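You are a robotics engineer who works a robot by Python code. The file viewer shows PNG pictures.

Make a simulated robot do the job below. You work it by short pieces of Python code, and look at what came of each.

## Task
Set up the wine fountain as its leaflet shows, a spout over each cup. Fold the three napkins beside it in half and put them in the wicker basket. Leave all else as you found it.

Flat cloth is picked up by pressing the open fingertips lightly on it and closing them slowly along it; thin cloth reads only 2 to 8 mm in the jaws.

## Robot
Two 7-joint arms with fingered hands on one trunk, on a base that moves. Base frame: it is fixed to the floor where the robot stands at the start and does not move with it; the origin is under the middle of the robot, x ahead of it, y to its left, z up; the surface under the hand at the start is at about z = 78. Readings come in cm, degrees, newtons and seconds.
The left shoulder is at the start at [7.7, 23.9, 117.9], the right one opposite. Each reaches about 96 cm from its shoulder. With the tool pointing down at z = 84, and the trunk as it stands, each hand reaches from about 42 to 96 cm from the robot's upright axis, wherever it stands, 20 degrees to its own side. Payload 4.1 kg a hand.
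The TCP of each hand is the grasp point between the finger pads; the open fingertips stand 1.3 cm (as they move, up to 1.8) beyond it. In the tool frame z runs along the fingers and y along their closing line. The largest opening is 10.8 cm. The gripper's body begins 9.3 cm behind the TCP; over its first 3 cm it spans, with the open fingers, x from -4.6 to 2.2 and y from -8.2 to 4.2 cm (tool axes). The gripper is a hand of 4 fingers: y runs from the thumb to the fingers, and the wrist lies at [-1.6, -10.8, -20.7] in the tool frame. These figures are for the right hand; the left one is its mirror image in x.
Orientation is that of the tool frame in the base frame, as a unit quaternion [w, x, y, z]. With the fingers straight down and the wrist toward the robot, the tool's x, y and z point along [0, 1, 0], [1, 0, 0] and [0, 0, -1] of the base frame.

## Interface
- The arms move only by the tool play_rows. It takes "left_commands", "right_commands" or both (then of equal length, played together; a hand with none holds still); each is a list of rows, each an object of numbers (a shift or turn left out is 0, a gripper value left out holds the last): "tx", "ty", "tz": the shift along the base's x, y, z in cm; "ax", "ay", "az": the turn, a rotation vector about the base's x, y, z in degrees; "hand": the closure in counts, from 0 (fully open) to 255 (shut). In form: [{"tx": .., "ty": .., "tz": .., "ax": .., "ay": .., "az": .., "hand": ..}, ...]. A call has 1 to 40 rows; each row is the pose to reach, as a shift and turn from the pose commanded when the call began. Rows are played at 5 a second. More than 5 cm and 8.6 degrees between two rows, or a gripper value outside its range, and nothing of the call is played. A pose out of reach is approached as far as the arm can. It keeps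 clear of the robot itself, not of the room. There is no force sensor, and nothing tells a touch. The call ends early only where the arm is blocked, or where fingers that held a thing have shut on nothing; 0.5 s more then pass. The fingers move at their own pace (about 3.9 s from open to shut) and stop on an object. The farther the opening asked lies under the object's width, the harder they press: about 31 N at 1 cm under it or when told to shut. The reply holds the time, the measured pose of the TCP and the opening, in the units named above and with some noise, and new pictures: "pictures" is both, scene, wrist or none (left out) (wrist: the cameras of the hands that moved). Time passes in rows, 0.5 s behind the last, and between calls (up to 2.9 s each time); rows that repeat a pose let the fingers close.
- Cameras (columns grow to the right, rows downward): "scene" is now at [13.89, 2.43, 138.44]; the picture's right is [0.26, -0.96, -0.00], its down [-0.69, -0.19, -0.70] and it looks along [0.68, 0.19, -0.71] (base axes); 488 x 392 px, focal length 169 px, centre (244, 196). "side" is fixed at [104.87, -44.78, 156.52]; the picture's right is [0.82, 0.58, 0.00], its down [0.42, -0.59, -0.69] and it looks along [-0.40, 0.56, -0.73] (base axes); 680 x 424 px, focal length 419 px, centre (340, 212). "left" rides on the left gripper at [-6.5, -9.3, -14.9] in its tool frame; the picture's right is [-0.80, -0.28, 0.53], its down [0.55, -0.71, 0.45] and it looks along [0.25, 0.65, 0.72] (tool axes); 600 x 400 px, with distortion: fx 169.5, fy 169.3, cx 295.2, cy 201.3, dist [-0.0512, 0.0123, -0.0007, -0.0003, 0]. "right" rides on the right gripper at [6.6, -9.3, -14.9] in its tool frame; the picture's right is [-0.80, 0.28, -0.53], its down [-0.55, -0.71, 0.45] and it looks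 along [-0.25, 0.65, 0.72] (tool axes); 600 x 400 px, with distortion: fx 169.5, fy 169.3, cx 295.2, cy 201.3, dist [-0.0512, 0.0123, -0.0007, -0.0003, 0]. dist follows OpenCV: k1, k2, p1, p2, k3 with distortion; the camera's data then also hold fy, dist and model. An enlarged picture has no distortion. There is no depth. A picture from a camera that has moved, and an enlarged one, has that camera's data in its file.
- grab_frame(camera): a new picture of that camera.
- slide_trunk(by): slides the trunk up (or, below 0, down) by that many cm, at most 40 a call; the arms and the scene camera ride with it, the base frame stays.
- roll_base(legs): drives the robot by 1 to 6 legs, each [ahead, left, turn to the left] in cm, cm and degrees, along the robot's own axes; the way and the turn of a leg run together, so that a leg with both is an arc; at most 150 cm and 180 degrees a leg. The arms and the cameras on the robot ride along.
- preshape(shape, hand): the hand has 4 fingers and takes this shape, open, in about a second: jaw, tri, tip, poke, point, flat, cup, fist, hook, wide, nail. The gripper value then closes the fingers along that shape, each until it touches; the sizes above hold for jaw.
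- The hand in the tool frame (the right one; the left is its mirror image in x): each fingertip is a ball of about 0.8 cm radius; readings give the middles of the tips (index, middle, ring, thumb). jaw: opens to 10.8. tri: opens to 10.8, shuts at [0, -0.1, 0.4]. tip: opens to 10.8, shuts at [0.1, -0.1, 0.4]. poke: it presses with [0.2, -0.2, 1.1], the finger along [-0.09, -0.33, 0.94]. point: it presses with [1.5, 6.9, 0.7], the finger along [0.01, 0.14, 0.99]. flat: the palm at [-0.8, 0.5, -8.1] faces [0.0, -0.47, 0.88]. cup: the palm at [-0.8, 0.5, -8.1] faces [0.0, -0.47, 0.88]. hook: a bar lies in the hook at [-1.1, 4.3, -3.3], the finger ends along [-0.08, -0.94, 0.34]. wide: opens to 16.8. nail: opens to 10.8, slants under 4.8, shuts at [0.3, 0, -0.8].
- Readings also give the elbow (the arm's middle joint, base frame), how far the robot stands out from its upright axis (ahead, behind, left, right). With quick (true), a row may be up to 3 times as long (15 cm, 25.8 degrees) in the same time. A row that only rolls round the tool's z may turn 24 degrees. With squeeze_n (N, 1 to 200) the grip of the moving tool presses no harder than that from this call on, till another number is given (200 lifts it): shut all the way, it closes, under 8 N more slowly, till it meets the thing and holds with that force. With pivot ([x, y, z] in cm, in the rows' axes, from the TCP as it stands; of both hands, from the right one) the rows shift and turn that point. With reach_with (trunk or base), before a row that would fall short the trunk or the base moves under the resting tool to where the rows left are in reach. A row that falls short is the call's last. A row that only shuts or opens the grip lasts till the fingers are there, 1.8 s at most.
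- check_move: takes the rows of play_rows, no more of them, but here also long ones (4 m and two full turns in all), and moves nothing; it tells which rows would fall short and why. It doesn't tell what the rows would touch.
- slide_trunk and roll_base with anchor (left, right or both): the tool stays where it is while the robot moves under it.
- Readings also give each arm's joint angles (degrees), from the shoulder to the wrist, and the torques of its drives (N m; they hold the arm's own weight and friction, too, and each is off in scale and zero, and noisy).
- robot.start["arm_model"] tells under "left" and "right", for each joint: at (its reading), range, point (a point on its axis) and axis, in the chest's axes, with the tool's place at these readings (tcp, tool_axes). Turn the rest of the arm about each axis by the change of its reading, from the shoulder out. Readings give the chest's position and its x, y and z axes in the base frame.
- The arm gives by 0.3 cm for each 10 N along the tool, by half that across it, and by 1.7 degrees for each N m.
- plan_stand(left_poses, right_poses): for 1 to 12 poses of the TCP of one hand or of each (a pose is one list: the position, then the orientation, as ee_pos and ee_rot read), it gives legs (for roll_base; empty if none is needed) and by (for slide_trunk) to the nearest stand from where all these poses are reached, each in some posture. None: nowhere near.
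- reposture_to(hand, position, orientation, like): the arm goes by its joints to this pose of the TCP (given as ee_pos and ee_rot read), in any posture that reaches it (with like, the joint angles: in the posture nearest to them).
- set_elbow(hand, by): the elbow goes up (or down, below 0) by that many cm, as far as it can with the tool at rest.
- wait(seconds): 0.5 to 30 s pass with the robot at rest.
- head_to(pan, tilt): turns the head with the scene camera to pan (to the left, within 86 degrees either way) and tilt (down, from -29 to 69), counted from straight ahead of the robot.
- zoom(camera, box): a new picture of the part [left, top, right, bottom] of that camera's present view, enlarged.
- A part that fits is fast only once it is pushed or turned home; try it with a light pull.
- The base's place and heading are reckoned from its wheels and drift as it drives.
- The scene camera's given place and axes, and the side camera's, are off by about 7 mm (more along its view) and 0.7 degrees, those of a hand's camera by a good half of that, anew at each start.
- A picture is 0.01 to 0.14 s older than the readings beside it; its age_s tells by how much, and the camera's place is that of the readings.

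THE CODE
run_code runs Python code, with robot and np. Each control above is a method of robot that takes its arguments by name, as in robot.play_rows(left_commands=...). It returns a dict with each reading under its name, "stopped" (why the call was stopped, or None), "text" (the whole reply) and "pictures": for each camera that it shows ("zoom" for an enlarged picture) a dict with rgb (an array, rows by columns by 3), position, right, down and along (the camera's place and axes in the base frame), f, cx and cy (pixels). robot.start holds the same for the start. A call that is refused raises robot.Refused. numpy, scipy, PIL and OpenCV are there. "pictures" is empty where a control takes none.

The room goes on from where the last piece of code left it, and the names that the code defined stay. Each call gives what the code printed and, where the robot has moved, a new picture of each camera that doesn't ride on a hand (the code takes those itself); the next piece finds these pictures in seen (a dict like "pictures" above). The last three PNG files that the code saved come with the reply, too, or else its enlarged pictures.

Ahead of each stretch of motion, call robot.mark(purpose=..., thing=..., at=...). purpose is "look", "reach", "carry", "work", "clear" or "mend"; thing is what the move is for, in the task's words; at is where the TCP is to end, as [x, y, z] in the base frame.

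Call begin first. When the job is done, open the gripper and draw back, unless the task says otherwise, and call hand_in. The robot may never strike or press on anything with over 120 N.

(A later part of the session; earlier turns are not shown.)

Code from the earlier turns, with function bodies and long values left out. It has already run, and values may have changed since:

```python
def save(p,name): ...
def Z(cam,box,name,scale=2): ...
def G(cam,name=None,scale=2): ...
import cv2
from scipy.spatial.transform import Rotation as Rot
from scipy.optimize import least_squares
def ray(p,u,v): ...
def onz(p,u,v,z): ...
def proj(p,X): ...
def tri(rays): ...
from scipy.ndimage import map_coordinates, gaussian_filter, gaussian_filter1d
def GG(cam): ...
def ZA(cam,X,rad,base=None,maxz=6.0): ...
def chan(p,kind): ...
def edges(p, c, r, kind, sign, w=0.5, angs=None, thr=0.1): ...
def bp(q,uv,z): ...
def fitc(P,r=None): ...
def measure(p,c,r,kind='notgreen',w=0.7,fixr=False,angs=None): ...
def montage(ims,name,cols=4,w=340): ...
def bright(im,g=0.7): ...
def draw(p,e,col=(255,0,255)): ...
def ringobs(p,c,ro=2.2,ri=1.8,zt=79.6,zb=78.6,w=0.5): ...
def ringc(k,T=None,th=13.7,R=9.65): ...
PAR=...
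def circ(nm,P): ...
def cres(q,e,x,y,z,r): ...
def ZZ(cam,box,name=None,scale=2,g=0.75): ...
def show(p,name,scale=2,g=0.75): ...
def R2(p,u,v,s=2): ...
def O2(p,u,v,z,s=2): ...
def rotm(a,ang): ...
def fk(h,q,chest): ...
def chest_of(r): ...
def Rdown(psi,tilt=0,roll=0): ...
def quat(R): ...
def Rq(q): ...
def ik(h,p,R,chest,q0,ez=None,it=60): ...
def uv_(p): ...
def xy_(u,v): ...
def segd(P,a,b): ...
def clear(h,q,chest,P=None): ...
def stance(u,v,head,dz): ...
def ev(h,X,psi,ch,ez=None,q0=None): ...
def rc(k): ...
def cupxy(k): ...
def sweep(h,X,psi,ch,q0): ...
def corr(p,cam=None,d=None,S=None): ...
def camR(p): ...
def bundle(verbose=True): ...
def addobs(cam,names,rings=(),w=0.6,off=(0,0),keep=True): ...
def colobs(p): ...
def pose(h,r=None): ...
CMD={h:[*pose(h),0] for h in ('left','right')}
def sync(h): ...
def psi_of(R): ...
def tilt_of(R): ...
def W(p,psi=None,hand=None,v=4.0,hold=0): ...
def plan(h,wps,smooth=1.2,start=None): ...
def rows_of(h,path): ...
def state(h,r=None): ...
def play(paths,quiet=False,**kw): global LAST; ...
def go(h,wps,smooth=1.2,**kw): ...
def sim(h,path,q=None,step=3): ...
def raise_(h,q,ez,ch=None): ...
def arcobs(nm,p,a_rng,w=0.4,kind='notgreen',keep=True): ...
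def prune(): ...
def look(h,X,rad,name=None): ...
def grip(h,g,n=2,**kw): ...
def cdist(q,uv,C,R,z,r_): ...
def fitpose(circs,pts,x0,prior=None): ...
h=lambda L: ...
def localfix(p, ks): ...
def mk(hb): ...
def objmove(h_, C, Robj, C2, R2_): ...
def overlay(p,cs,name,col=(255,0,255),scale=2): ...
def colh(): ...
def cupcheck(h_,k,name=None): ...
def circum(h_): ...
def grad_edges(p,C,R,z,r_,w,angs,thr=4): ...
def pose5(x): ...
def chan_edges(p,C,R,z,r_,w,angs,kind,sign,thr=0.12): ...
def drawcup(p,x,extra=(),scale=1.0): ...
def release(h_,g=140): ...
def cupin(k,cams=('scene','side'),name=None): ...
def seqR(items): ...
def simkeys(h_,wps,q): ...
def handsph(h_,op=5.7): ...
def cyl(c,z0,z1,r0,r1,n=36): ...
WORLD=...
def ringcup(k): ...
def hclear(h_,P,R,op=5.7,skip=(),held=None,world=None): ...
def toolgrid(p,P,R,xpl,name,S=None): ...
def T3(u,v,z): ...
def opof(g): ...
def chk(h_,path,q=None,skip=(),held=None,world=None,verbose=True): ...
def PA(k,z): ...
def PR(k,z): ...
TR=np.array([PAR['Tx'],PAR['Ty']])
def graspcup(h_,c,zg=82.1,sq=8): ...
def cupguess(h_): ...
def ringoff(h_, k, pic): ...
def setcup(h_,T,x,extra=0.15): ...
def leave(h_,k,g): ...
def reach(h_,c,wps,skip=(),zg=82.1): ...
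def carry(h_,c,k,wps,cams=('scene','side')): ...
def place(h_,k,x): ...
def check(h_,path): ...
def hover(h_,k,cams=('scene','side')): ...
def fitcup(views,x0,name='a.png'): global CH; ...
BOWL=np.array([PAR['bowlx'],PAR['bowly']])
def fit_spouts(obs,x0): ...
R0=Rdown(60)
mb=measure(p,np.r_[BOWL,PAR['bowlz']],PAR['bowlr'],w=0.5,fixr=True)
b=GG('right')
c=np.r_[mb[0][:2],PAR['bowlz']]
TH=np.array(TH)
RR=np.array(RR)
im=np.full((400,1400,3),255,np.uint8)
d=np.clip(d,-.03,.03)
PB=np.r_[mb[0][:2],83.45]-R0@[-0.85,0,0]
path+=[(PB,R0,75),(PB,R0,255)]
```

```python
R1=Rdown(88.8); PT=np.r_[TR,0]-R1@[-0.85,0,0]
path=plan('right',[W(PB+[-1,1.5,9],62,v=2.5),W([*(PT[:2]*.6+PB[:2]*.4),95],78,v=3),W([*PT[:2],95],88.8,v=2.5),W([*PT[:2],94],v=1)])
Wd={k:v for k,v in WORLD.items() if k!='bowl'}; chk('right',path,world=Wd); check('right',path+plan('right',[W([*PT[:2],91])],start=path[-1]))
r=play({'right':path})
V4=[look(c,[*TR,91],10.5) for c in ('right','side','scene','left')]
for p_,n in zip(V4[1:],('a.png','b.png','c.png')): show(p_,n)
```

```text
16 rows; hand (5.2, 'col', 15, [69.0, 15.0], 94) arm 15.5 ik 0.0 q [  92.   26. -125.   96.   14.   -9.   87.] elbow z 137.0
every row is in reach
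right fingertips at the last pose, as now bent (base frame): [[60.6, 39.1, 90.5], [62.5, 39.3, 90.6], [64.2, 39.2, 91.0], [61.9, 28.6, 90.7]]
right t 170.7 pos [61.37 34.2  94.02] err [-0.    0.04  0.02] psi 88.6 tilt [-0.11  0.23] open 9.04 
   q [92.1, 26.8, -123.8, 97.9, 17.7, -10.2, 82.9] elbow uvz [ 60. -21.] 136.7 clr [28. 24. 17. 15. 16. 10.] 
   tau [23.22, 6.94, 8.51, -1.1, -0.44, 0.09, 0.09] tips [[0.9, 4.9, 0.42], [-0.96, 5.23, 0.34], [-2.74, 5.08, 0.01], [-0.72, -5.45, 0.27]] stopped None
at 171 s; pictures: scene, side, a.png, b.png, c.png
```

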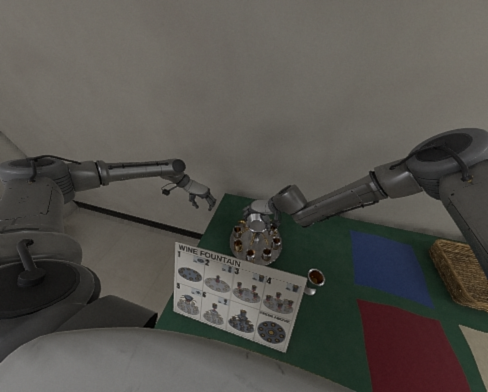

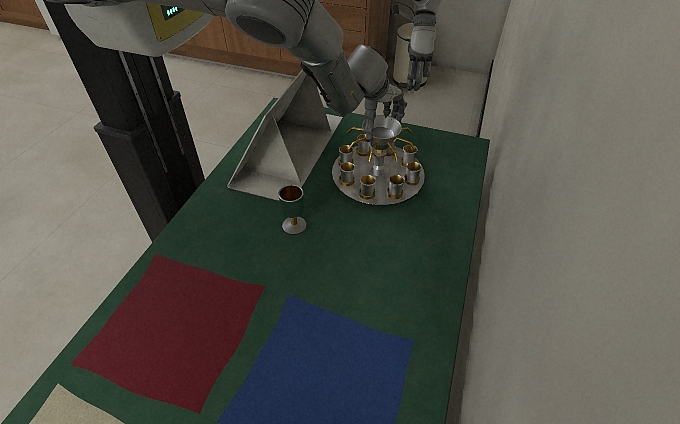

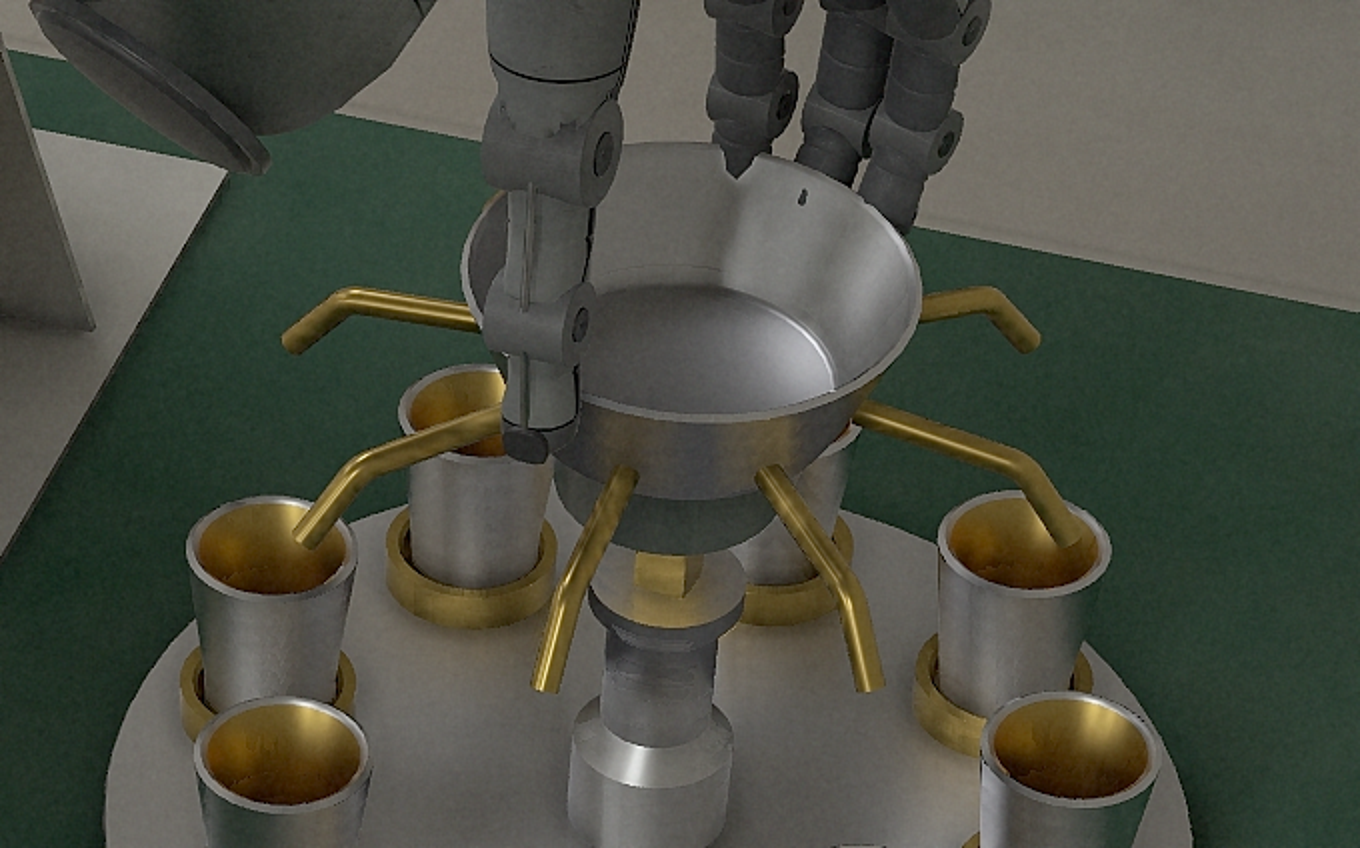

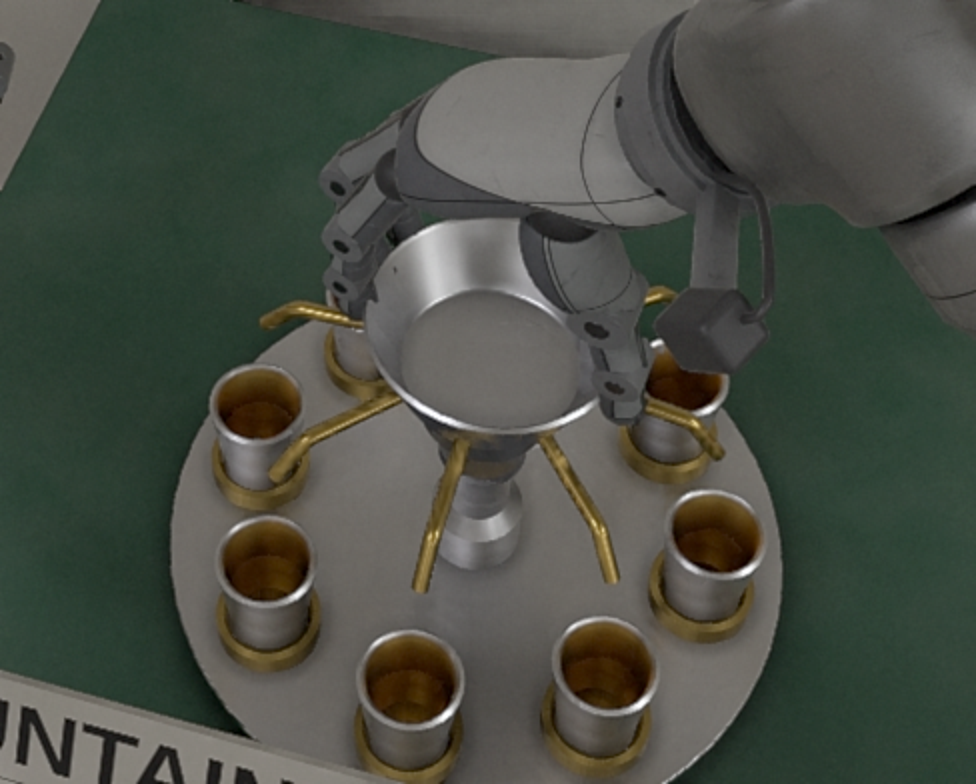

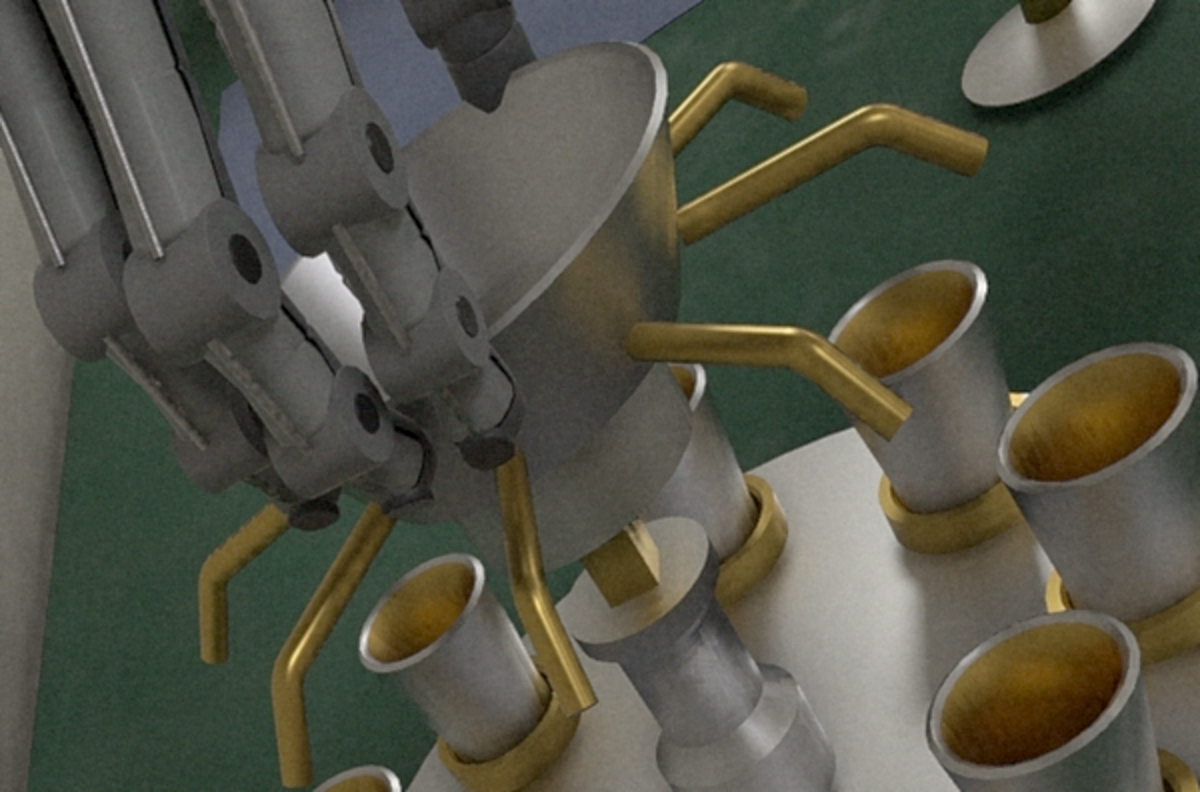

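```python
vr,vs,vc,vl=V4
tips={1:[(290,347),(304,538),(544,688),(870,688),(1071,541),(1031,346)],2:[(264,324),(276,475),(420,588),(611,579),(717,455)],3:[(803,103),(982,158),(901,425),(578,708),(296,783),(214,659)]}
knees={1:[(349,300),(358,468),(568,593),(846,587),(1019,463),(989,298)],2:[(297,310),(305,441),(434,530),(597,525),(699,424)],3:[(732,80),(879,124),(805,347),(533,596),(291,673),(213,577)]}
rim={1:[(462,270),(650,143),(820,178),(905,250),(922,305),(880,375),(790,413),(690,423),(600,408)],2:[(362,320),(380,380),(430,420),(490,435),(550,428),(470,219),(420,232)],3:[(620,41),(660,62),(666,110),(640,170),(580,255),(500,330)]}
def fitbowl(V,tips,knees,rim,x0):
    def f(x):
        C=x[:3];R=Rot.from_rotvec(np.radians([x[3],x[4],0])).as_matrix()@rotm([0,0,1],x[5]); o=[]; a=np.radians(45*np.arange(8))
        for D,r_,z in ((tips,9.12,1.11),(knees,7.77,2.78)):
            P=C+np.c_[r_*np.cos(a),r_*np.sin(a),np.full(8,z)]@R.T
            for i,uv in D.items():
                q=corr(V[i]); c=proj(q,P)
                for t in h(uv):
                    j=np.argmin(np.linalg.norm(c-t,axis=1)); o+=list((c[j]-t)/q['f']*np.linalg.norm(P[j]-q['position']))
        for i,uv in rim.items(): o+=list(cdist(corr(V[i]),h(uv),C,R,5.55,5.0))
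        return np.array(o)
    s=least_squares(f,x0,loss='soft_l1',f_scale=.06,diff_step=1e-5,x_scale=[1,1,1,10,10,10]); return s.x,s.fun
xb,res=fitbowl(V4,tips,knees,rim,np.array([*TR,88.75,0,0,13.75])); print(xb,xb[:2]-TR,res.std())
ZF=PAR['zb']+7.05
# the column's flange and peg as seen in side and left views
for v,uv in ((vs,[(588,578),(600,607),(635,625),(680,628),(722,614),(745,585)]),(vl,[(665,517),(700,525),(709,555),(685,595),(640,630),(595,645),(565,630),(556,605)])):
    print(fitc(bp(corr(v),h(uv),ZF),1.82)[0]-TR)
print([O2(vs,*uv,ZF)[:2]-TR for uv in [(632,587),(683,599)]],[O2(vl,*uv,ZF)[:2]-TR for uv in [(613,607),(660,583)]])
```

```text
[62.02 34.15 88.85  1.    1.35 13.72] [-0.2  0. ] 0.07914410274816418
[-0.09 -0.13]
[0.01 0.09]
[array([-0.49, -0.82]), array([ 0.68, -0.51])] [array([0.44, 0.73]), array([-0.71,  0.54])]
at 171 s; pictures: none, as the robot has not moved
```

```python
Ro=Rot.from_rotvec(np.radians([xb[3],xb[4],0])).as_matrix()@rotm([0,0,1],xb[5])
P1,R1=objmove('right',xb[:3],Ro,[*TR,88.4],rotm([0,0,1],13.75))
r=go('right',[W(P1,R1,v=0.4),W(P1+[0,0,-0.9],v=0.35)])
look('left',[*TR,88],6,'a.png'); look('side',[*TR,88],6,'b.png');
```

```text
right t 172.2 pos [61.45 34.26 92.85] err [-0.    0.02  0.22] psi 88.5 tilt [-1.16 -1.36] open 8.98 
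   q [91.9, 24.9, -125.5, 95.9, 13.8, -10.8, 86.9] elbow uvz [ 60. -20.] 136.4 clr [28. 24. 16. 15. 16.  9.] 
   tau [20.99, 5.3, 6.53, -2.44, -0.05, 0.06, 0.0] tips [[0.91, 4.83, 0.38], [-1.03, 5.07, 0.36], [-2.65, 5.02, 0.07], [-0.72, -5.45, 0.27]] stopped None
at 172 s; pictures: scene, side, a.png, b.png
```

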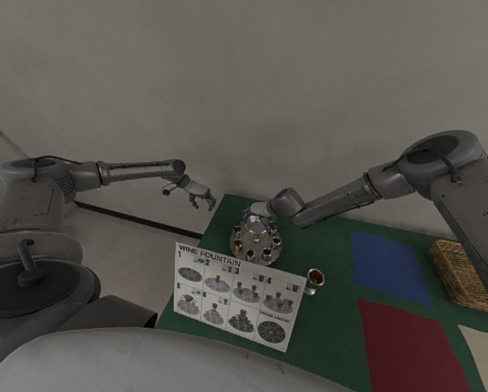

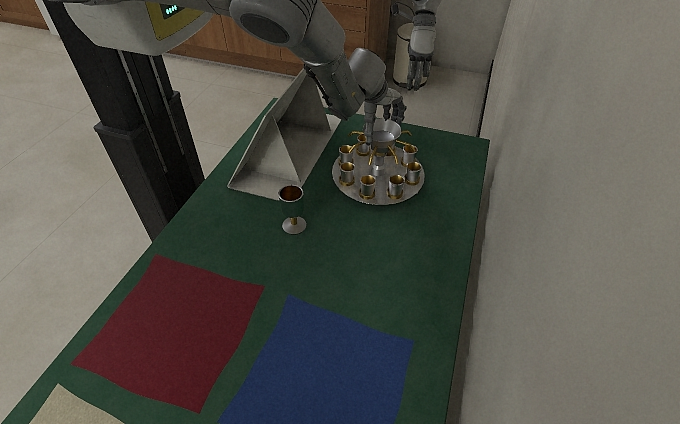

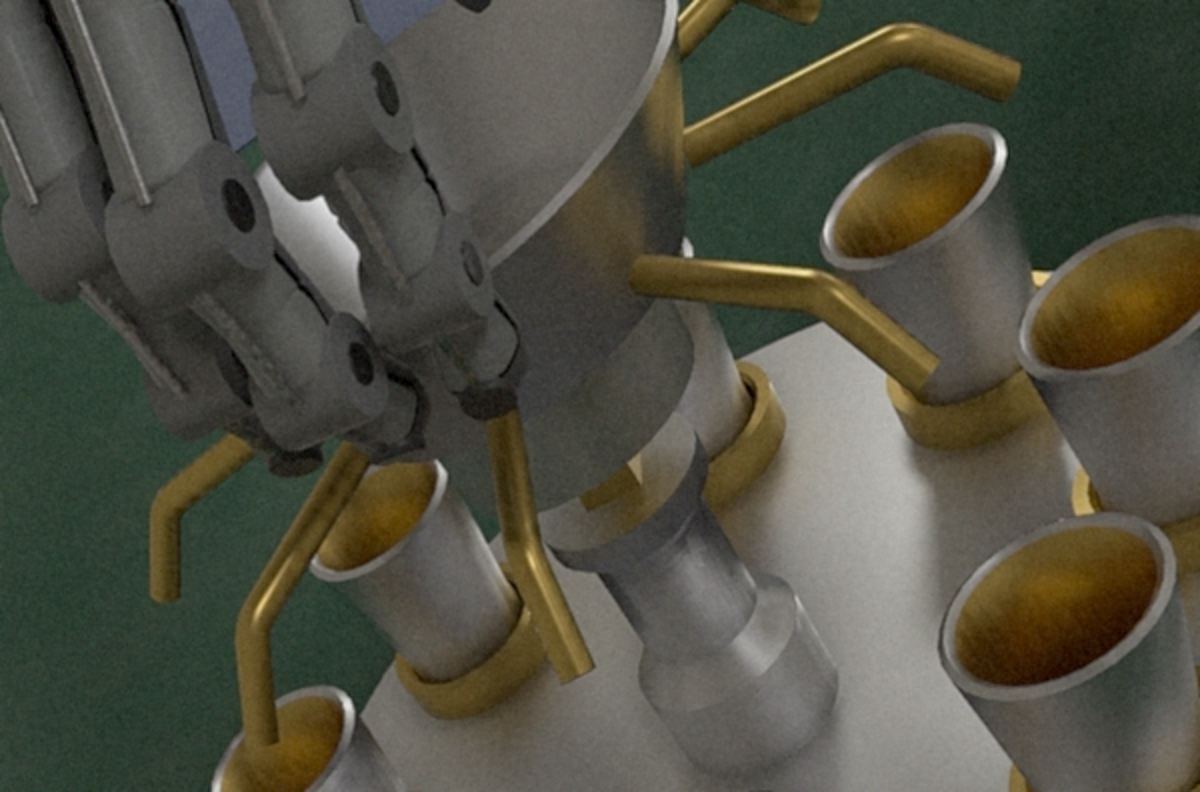

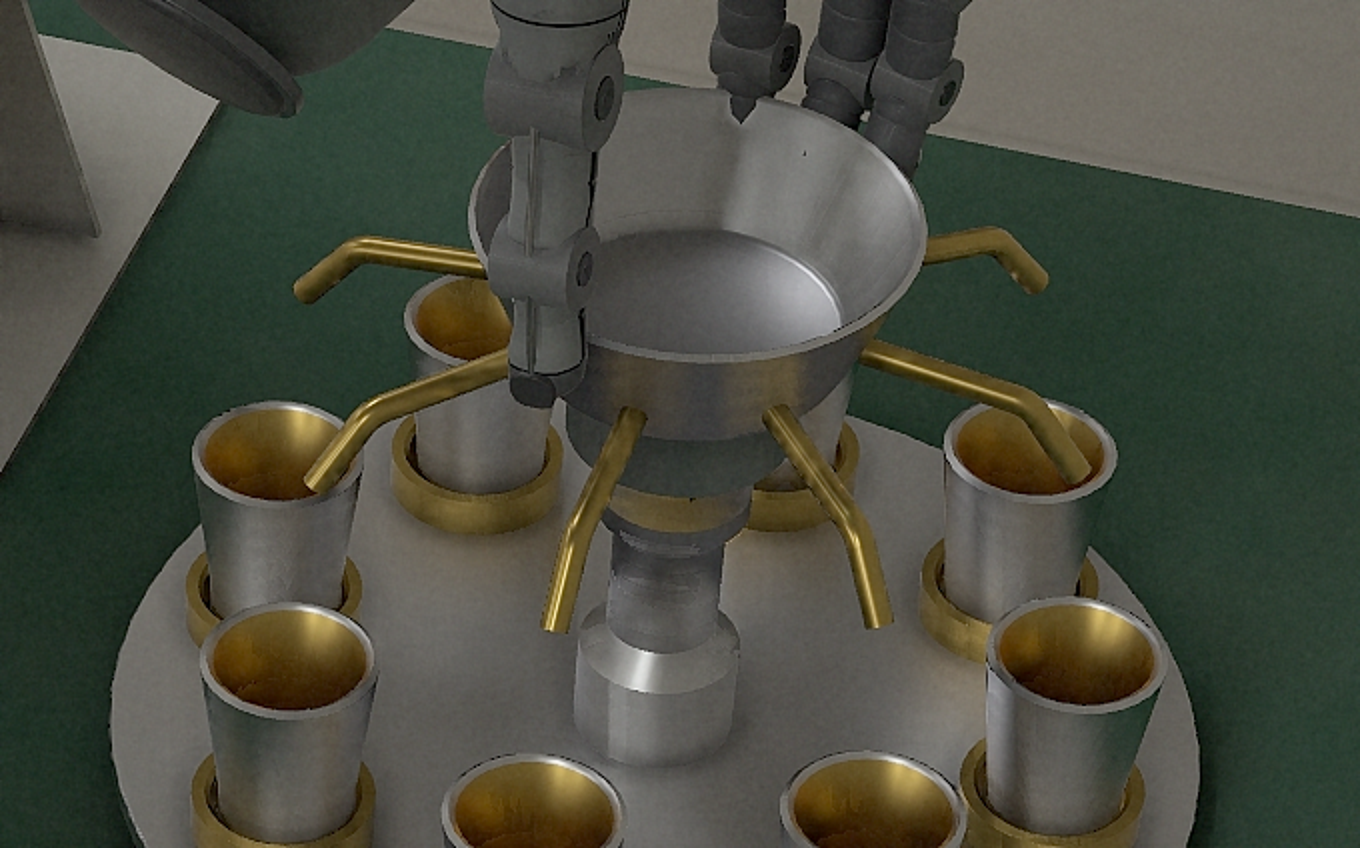

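```python
V5=[None,look('side',[*TR,88],6),None,look('left',[*TR,88],6)]
xb2,res=fitbowl(V5,{1:[(302,296),(313,485),(554,628),(878,623),(1080,477),(1038,285)],3:[(1013,82),(928,376),(578,674),(262,740),(166,598)]},{1:[(360,250),(370,412),(577,532),(853,523),(1030,399),(997,238)],3:[(903,44),(822,291),(527,560),(256,622),(166,503)]},{1:[(469,215),(650,89),(830,127),(912,190),(927,245),(880,318),(790,352),(690,361),(600,346)]},np.array([*TR,87.8,0,0,13.75])); print(xb2,xb2[:2]-TR,res.std())
Wd={k:v for k,v in WORLD.items() if k not in('bowl','col')}
def spin(ang,dz0,n=9):
    P,R,g=CMD['right']; out=[]; c=np.r_[TR,P[2]]
    for s in np.linspace(0,1,n+1)[1:]:
        s=s*s*(3-2*s); Rz=rotm([0,0,1],ang*s); out.append((c+Rz@(P-c)+[0,0,dz0],Rz@R,g))
    return out
for ang in (-45,45): chk('right',spin(ang,0.8),world=Wd); check('right',spin(ang,0.8))
```

```text
[62.23 34.14 87.87  0.44 -0.31 13.56] [0.01 0.  ] 0.061178341310730605
9 rows; hand (5.2, 'leaf', 4, [69.0, 16.0], 93) arm 9.2 ik 0.0 q [  90.   21. -119.  104.   28.  -50.  112.] elbow z 135.0
every row is in reach
right fingertips at the last pose, as now bent (base frame): [[64.6, 38.7, 92.9], [66.1, 37.5, 93.0], [67.2, 36.2, 93.4], [58.3, 30.4, 93.2]]
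9 rows; hand (6.9, 'leaf', 0, [69.0, 15.0], 93) arm 15.4 ik 0.0 q [  94.   18. -132.   74.    5.   34.   64.] elbow z 136.0
every row is in reach
right fingertips at the last pose, as now bent (base frame): [[57.6, 36.5, 92.9], [58.8, 38.0, 93.0], [60.1, 39.1, 93.4], [65.9, 30.2, 93.2]]
at 172 s; pictures: scene, side, 556_zoom.png, 558_zoom.png
```

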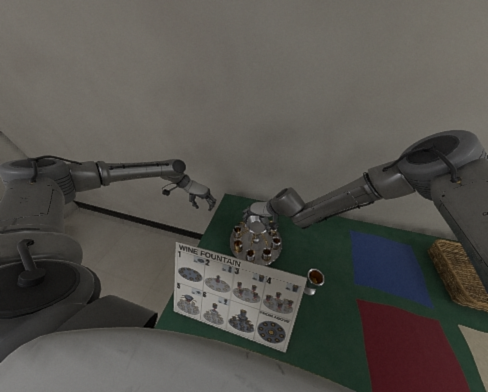

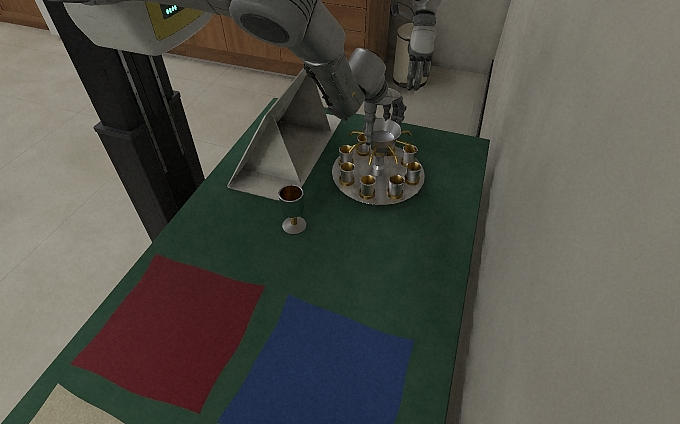

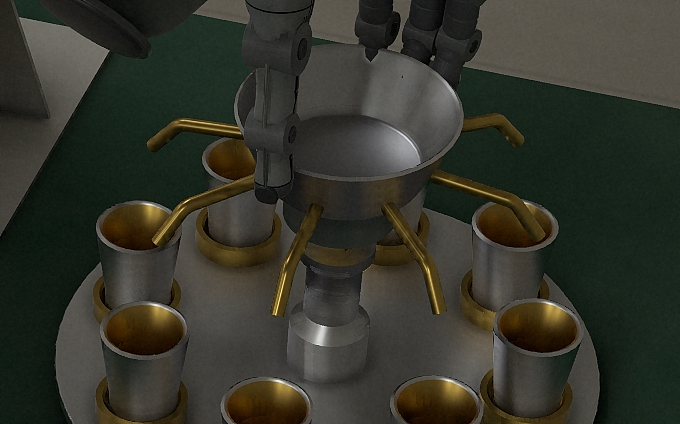

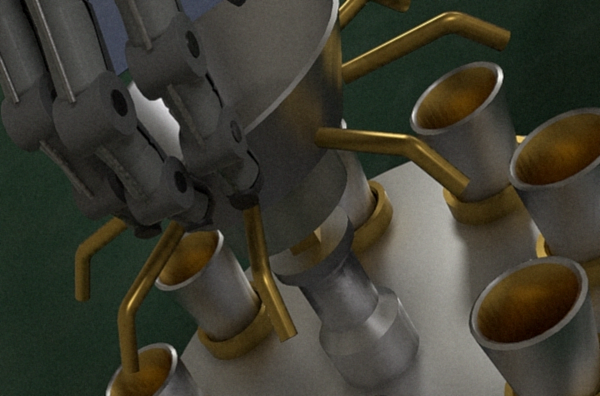

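```python
robot.mark(purpose='work',thing='spout bowl of the wine fountain',at=[*map(float,TR),91.3])
P,R,g=CMD['right']; path=[(P+[0,0,.45],R,g),(P+[0,0,.75],R,g)]+spin(45.1,0.8,10)
path+=plan('right',[W(path[-1][0]+[0,0,-1.05],v=0.35)],start=path[-1])
r=play({'right':path})
V5=[None,look('side',[*TR,88],6,'b.png'),None,look('left',[*TR,88],6,'a.png')]
```

```text
right t 176.2 pos [61.62 33.66 92.37] err [ 0.01 -0.01 -0.01] psi 133.8 tilt [ 0.07 -1.7 ] open 9.14 
   q [93.5, 18.4, -131.8, 75.0, 5.0, 32.6, 63.6] elbow uvz [ 60. -16.] 135.9 clr [27. 25. 23. 23. 19. 16.] 
   tau [23.75, 7.88, 7.28, -3.58, 0.8, 0.47, -0.05] tips [[0.91, 4.83, 0.38], [-0.96, 5.07, 0.4], [-2.65, 5.02, 0.07], [-0.72, -5.45, 0.27]] stopped None
at 177 s; pictures: scene, side, b.png, a.png
```

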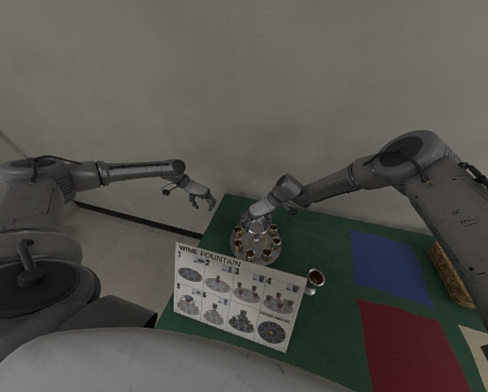

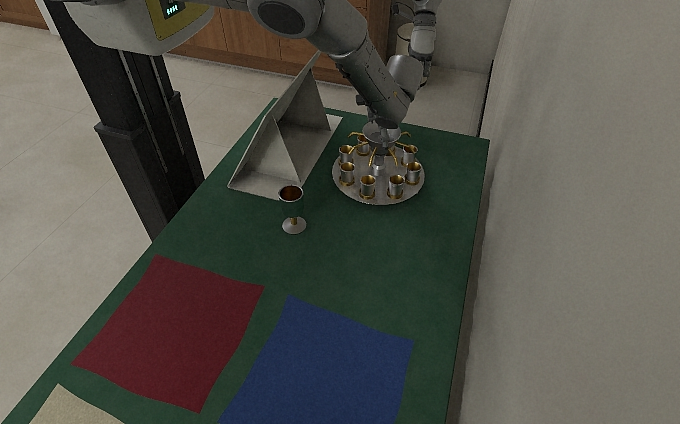

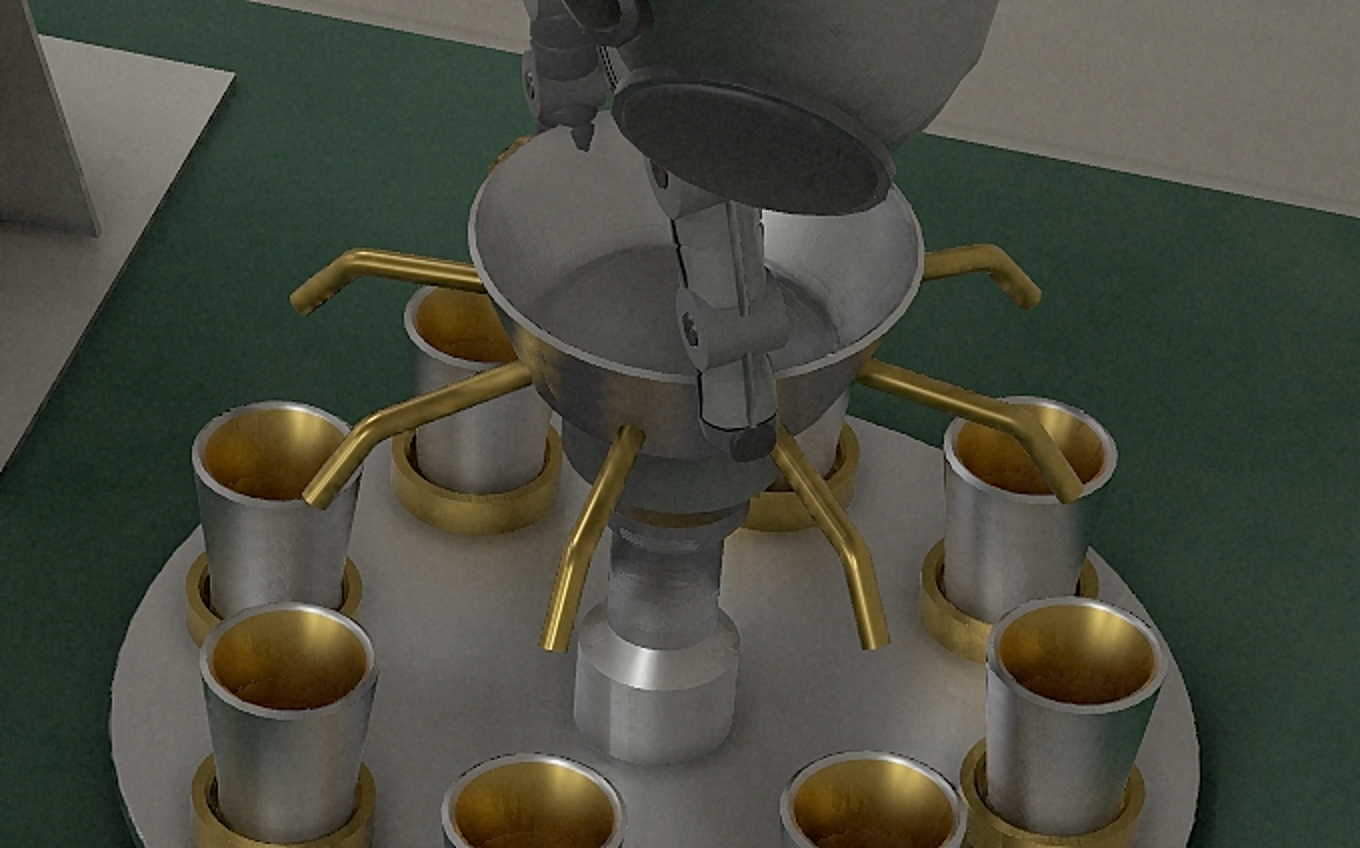

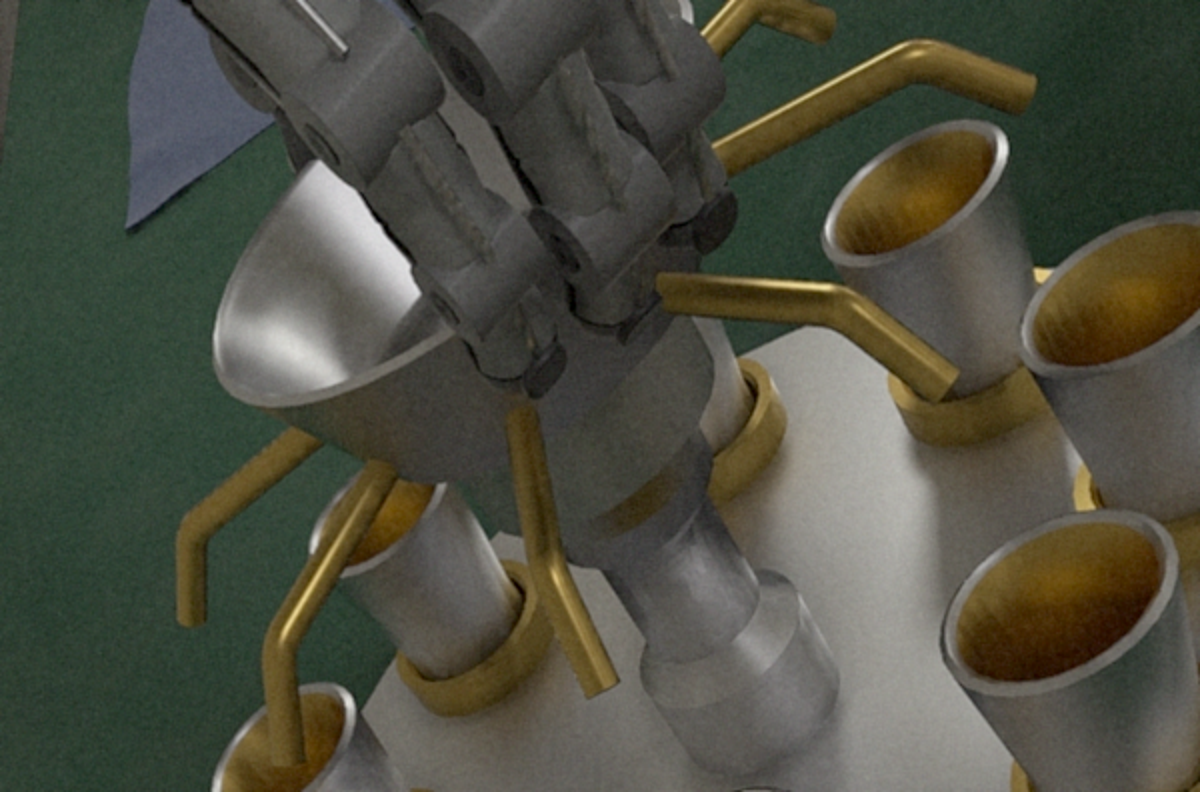

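```python
P0=CMD['right'][0].copy()
r=go('right',[W(P0+[0,0,-1.15],v=0.4)])
VA=[None,look('side',[*TR,88],6),None,None]
r=go('right',[W(P0+[0,0,-1.9],v=0.3,hold=1)],squeeze_n=25)
V5=[None,look('side',[*TR,88],6,'b.png'),None,look('left',[*TR,88],6,'a.png')]
def rimz(v):
    q=corr(v); a0=np.degrees(np.arctan2(*(q['position'][:2]-TR)[::-1])); out=[]
    e=edges(v,[*TR,91.9],5.0,'blue',1,0.6,a0+np.r_[np.arange(-50,-8,3),np.arange(25,50,3)],thr=0.03)
    return np.median([least_squares(lambda z:np.linalg.norm(bp(q,e[i:i+1],z[0])[:,:2]-TR,axis=1)-5.0,[91.8]).x[0] for i in range(len(e))])
print(rimz(VA[1]),rimz(V5[1]),'expected',86.25+5.55)
```

```text
right t 178.1 pos [61.59 33.64 91.28] err [-0.02 -0.03  0.05] psi 133.8 tilt [ 0.07 -1.7 ] open 9.17 
   q [92.3, 17.7, -131.9, 73.8, 4.9, 32.4, 63.2] elbow uvz [ 60. -16.] 135.0 clr [26. 24. 23. 22. 19. 16.] 
   tau [23.79, 6.63, 7.15, -2.87, 0.75, 0.56, 0.07] tips [[0.91, 4.83, 0.38], [-0.96, 5.07, 0.4], [-2.65, 5.02, 0.07], [-0.72, -5.45, 0.27]] stopped None
right t 179.6 pos [61.64 33.62 90.94] err [ 0.03 -0.05  0.46] psi 133.7 tilt [-0.19 -2.3 ] open 8.71 
   q [92.1, 17.2, -132.2, 73.3, 4.8, 32.2, 63.2] elbow uvz [ 60. -15.] 134.8 clr [26. 24. 22. 22. 19. 16.] 
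   tau [18.94, 4.35, 5.0, -1.53, 0.48, 0.12, 0.01] tips [[0.91, 4.61, 0.44], [-0.89, 4.96, 0.44], [-2.86, 4.82, 0.01], [-0.65, -5.43, 0.27]] stopped None
91.7097817069533 91.67820533749655 expected 91.8
at 180 s; pictures: scene, side, b.png, a.png
```

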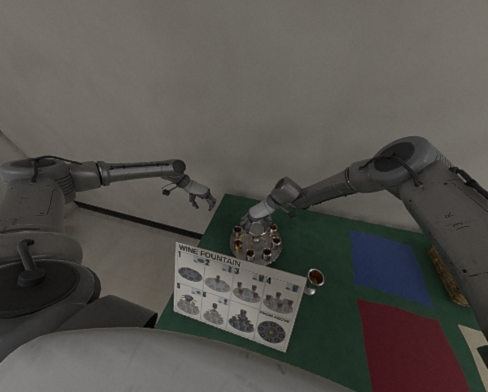

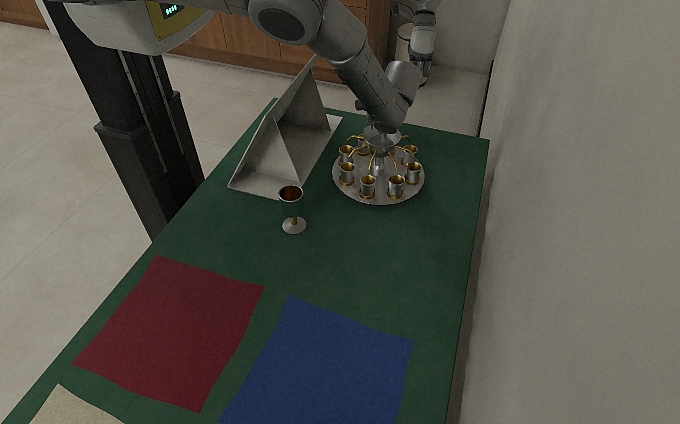

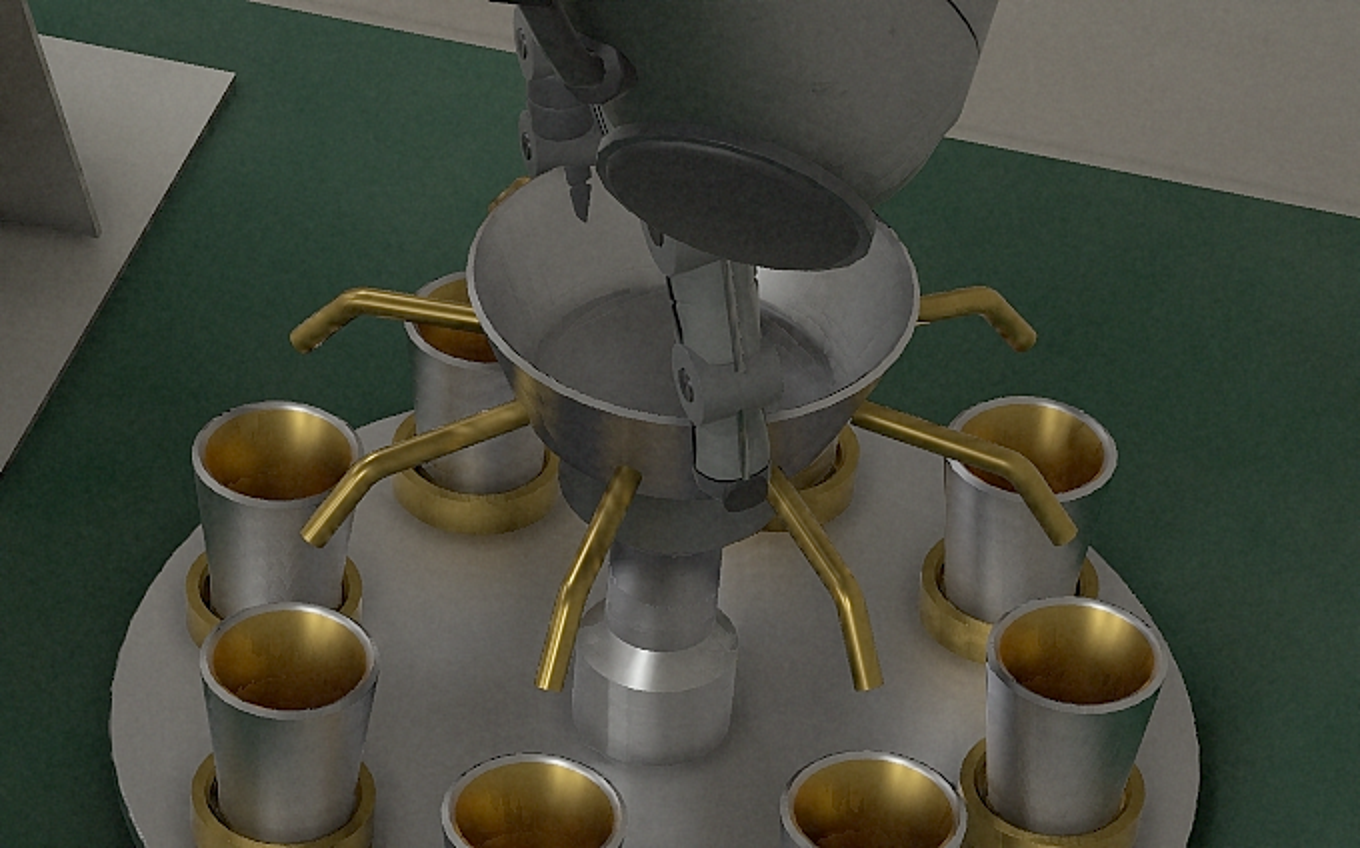

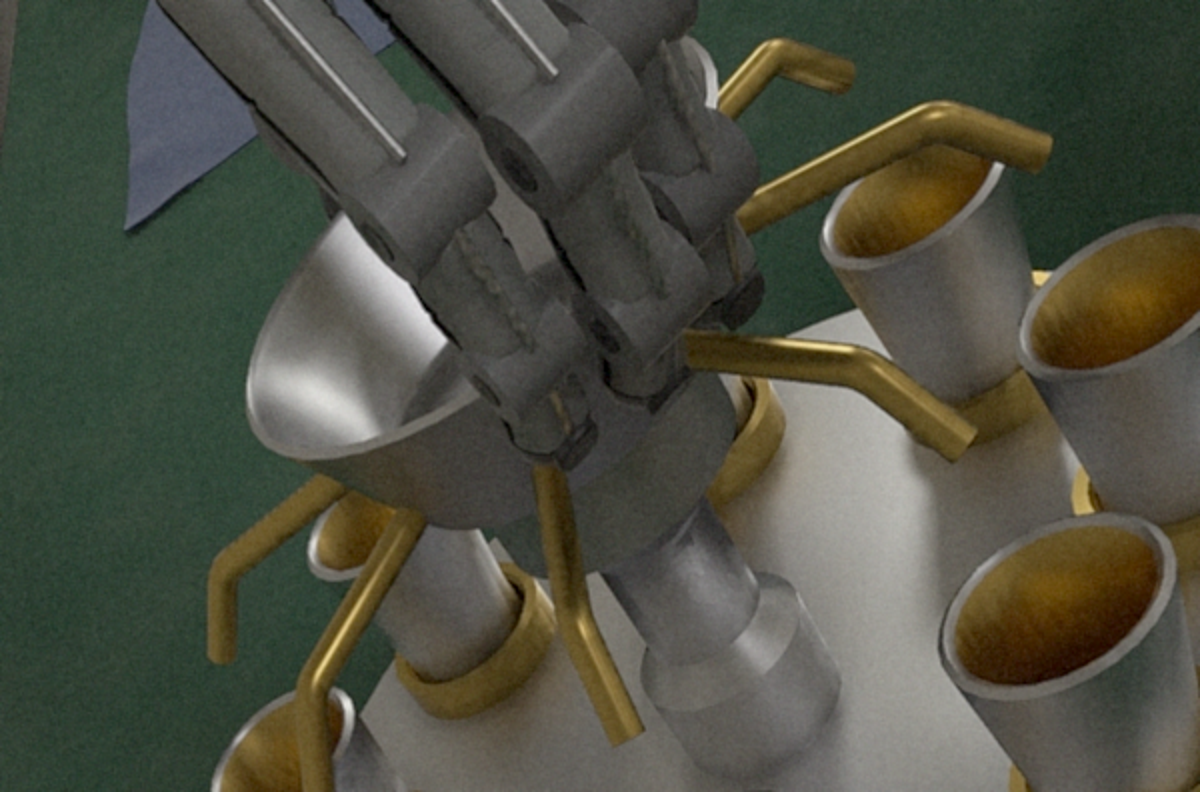

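```python
Pn=CMD['right'][0].copy(); Pn[2]=91.22
r=go('right',[W(Pn,v=0.4)])
V6=look('side',[*TR,88],6,'b.png'); print(rimz(V6))
```

```text
right t 180.9 pos [61.59 33.68 91.16] err [-0.02  0.01 -0.06] psi 133.8 tilt [ 0.07 -1.7 ] open 8.71 
   q [92.2, 17.6, -131.9, 73.6, 4.8, 32.5, 63.2] elbow uvz [ 60. -16.] 134.9 clr [26. 24. 23. 22. 19. 16.] 
   tau [24.01, 8.12, 7.51, -3.1, 1.01, 0.78, -0.01] tips [[0.91, 4.61, 0.44], [-0.89, 4.96, 0.44], [-2.64, 4.83, 0.06], [-0.65, -5.43, 0.27]] stopped None
91.83688700591223
at 181 s; pictures: scene, side, b.png
```

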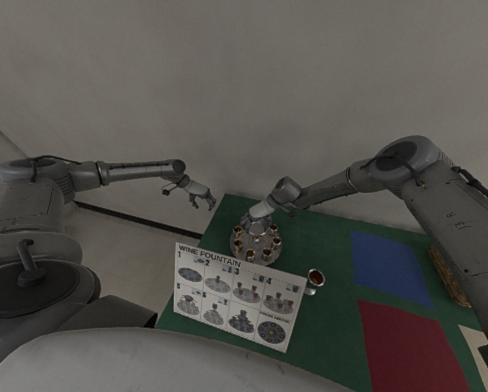

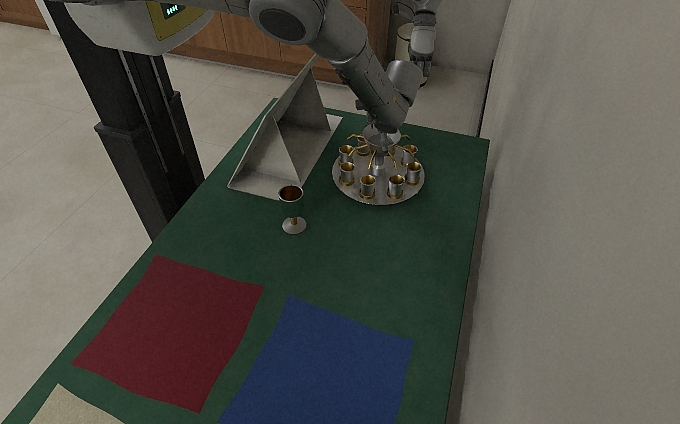

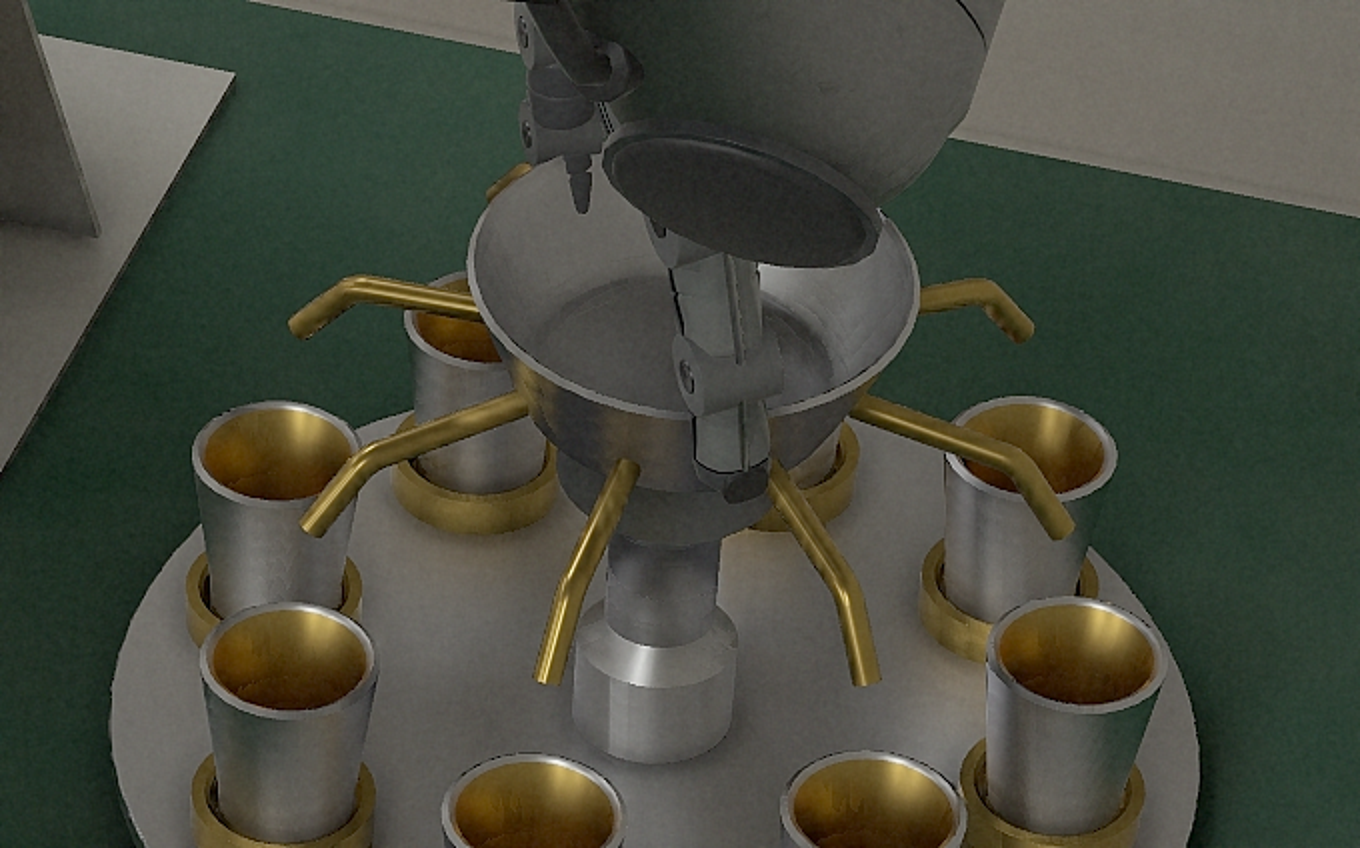

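```python
robot.mark(purpose='work',thing='spout bowl and column of the wine fountain',at=[*map(float,TR),91.0])
Pn=CMD['right'][0].copy()
r=go('right',[W(Pn+[0,0,2.0],v=0.5)])
p=ZA('side',[*TR,83],4,maxz=10); overlay(p,[(*TR,PAR['zb']+2.2,1.94),(*TR,PAR['zb']+4.53,1.94)],'a.png')
p=ZA('left',[*TR,84],5,maxz=10); overlay(p,[(*TR,PAR['zb']+2.2,1.94),(*TR,PAR['zb']+4.53,1.94)],'b.png')
```

```text
right t 182.6 pos [61.63 33.7  93.2 ] err [ 0.02  0.03 -0.02] psi 133.8 tilt [ 0.17 -1.66] open 8.75 
   q [94.3, 18.9, -131.5, 75.7, 4.7, 32.8, 64.2] elbow uvz [ 60. -16.] 136.6 clr [27. 25. 23. 23. 19. 17.] 
   tau [24.34, 8.1, 6.38, -3.5, 0.85, 0.62, 0.03] tips [[0.91, 4.61, 0.44], [-0.94, 5.07, 0.35], [-2.64, 4.83, 0.06], [-0.65, -5.43, 0.27]] stopped None
at 183 s; pictures: scene, side, a.png, b.png
```

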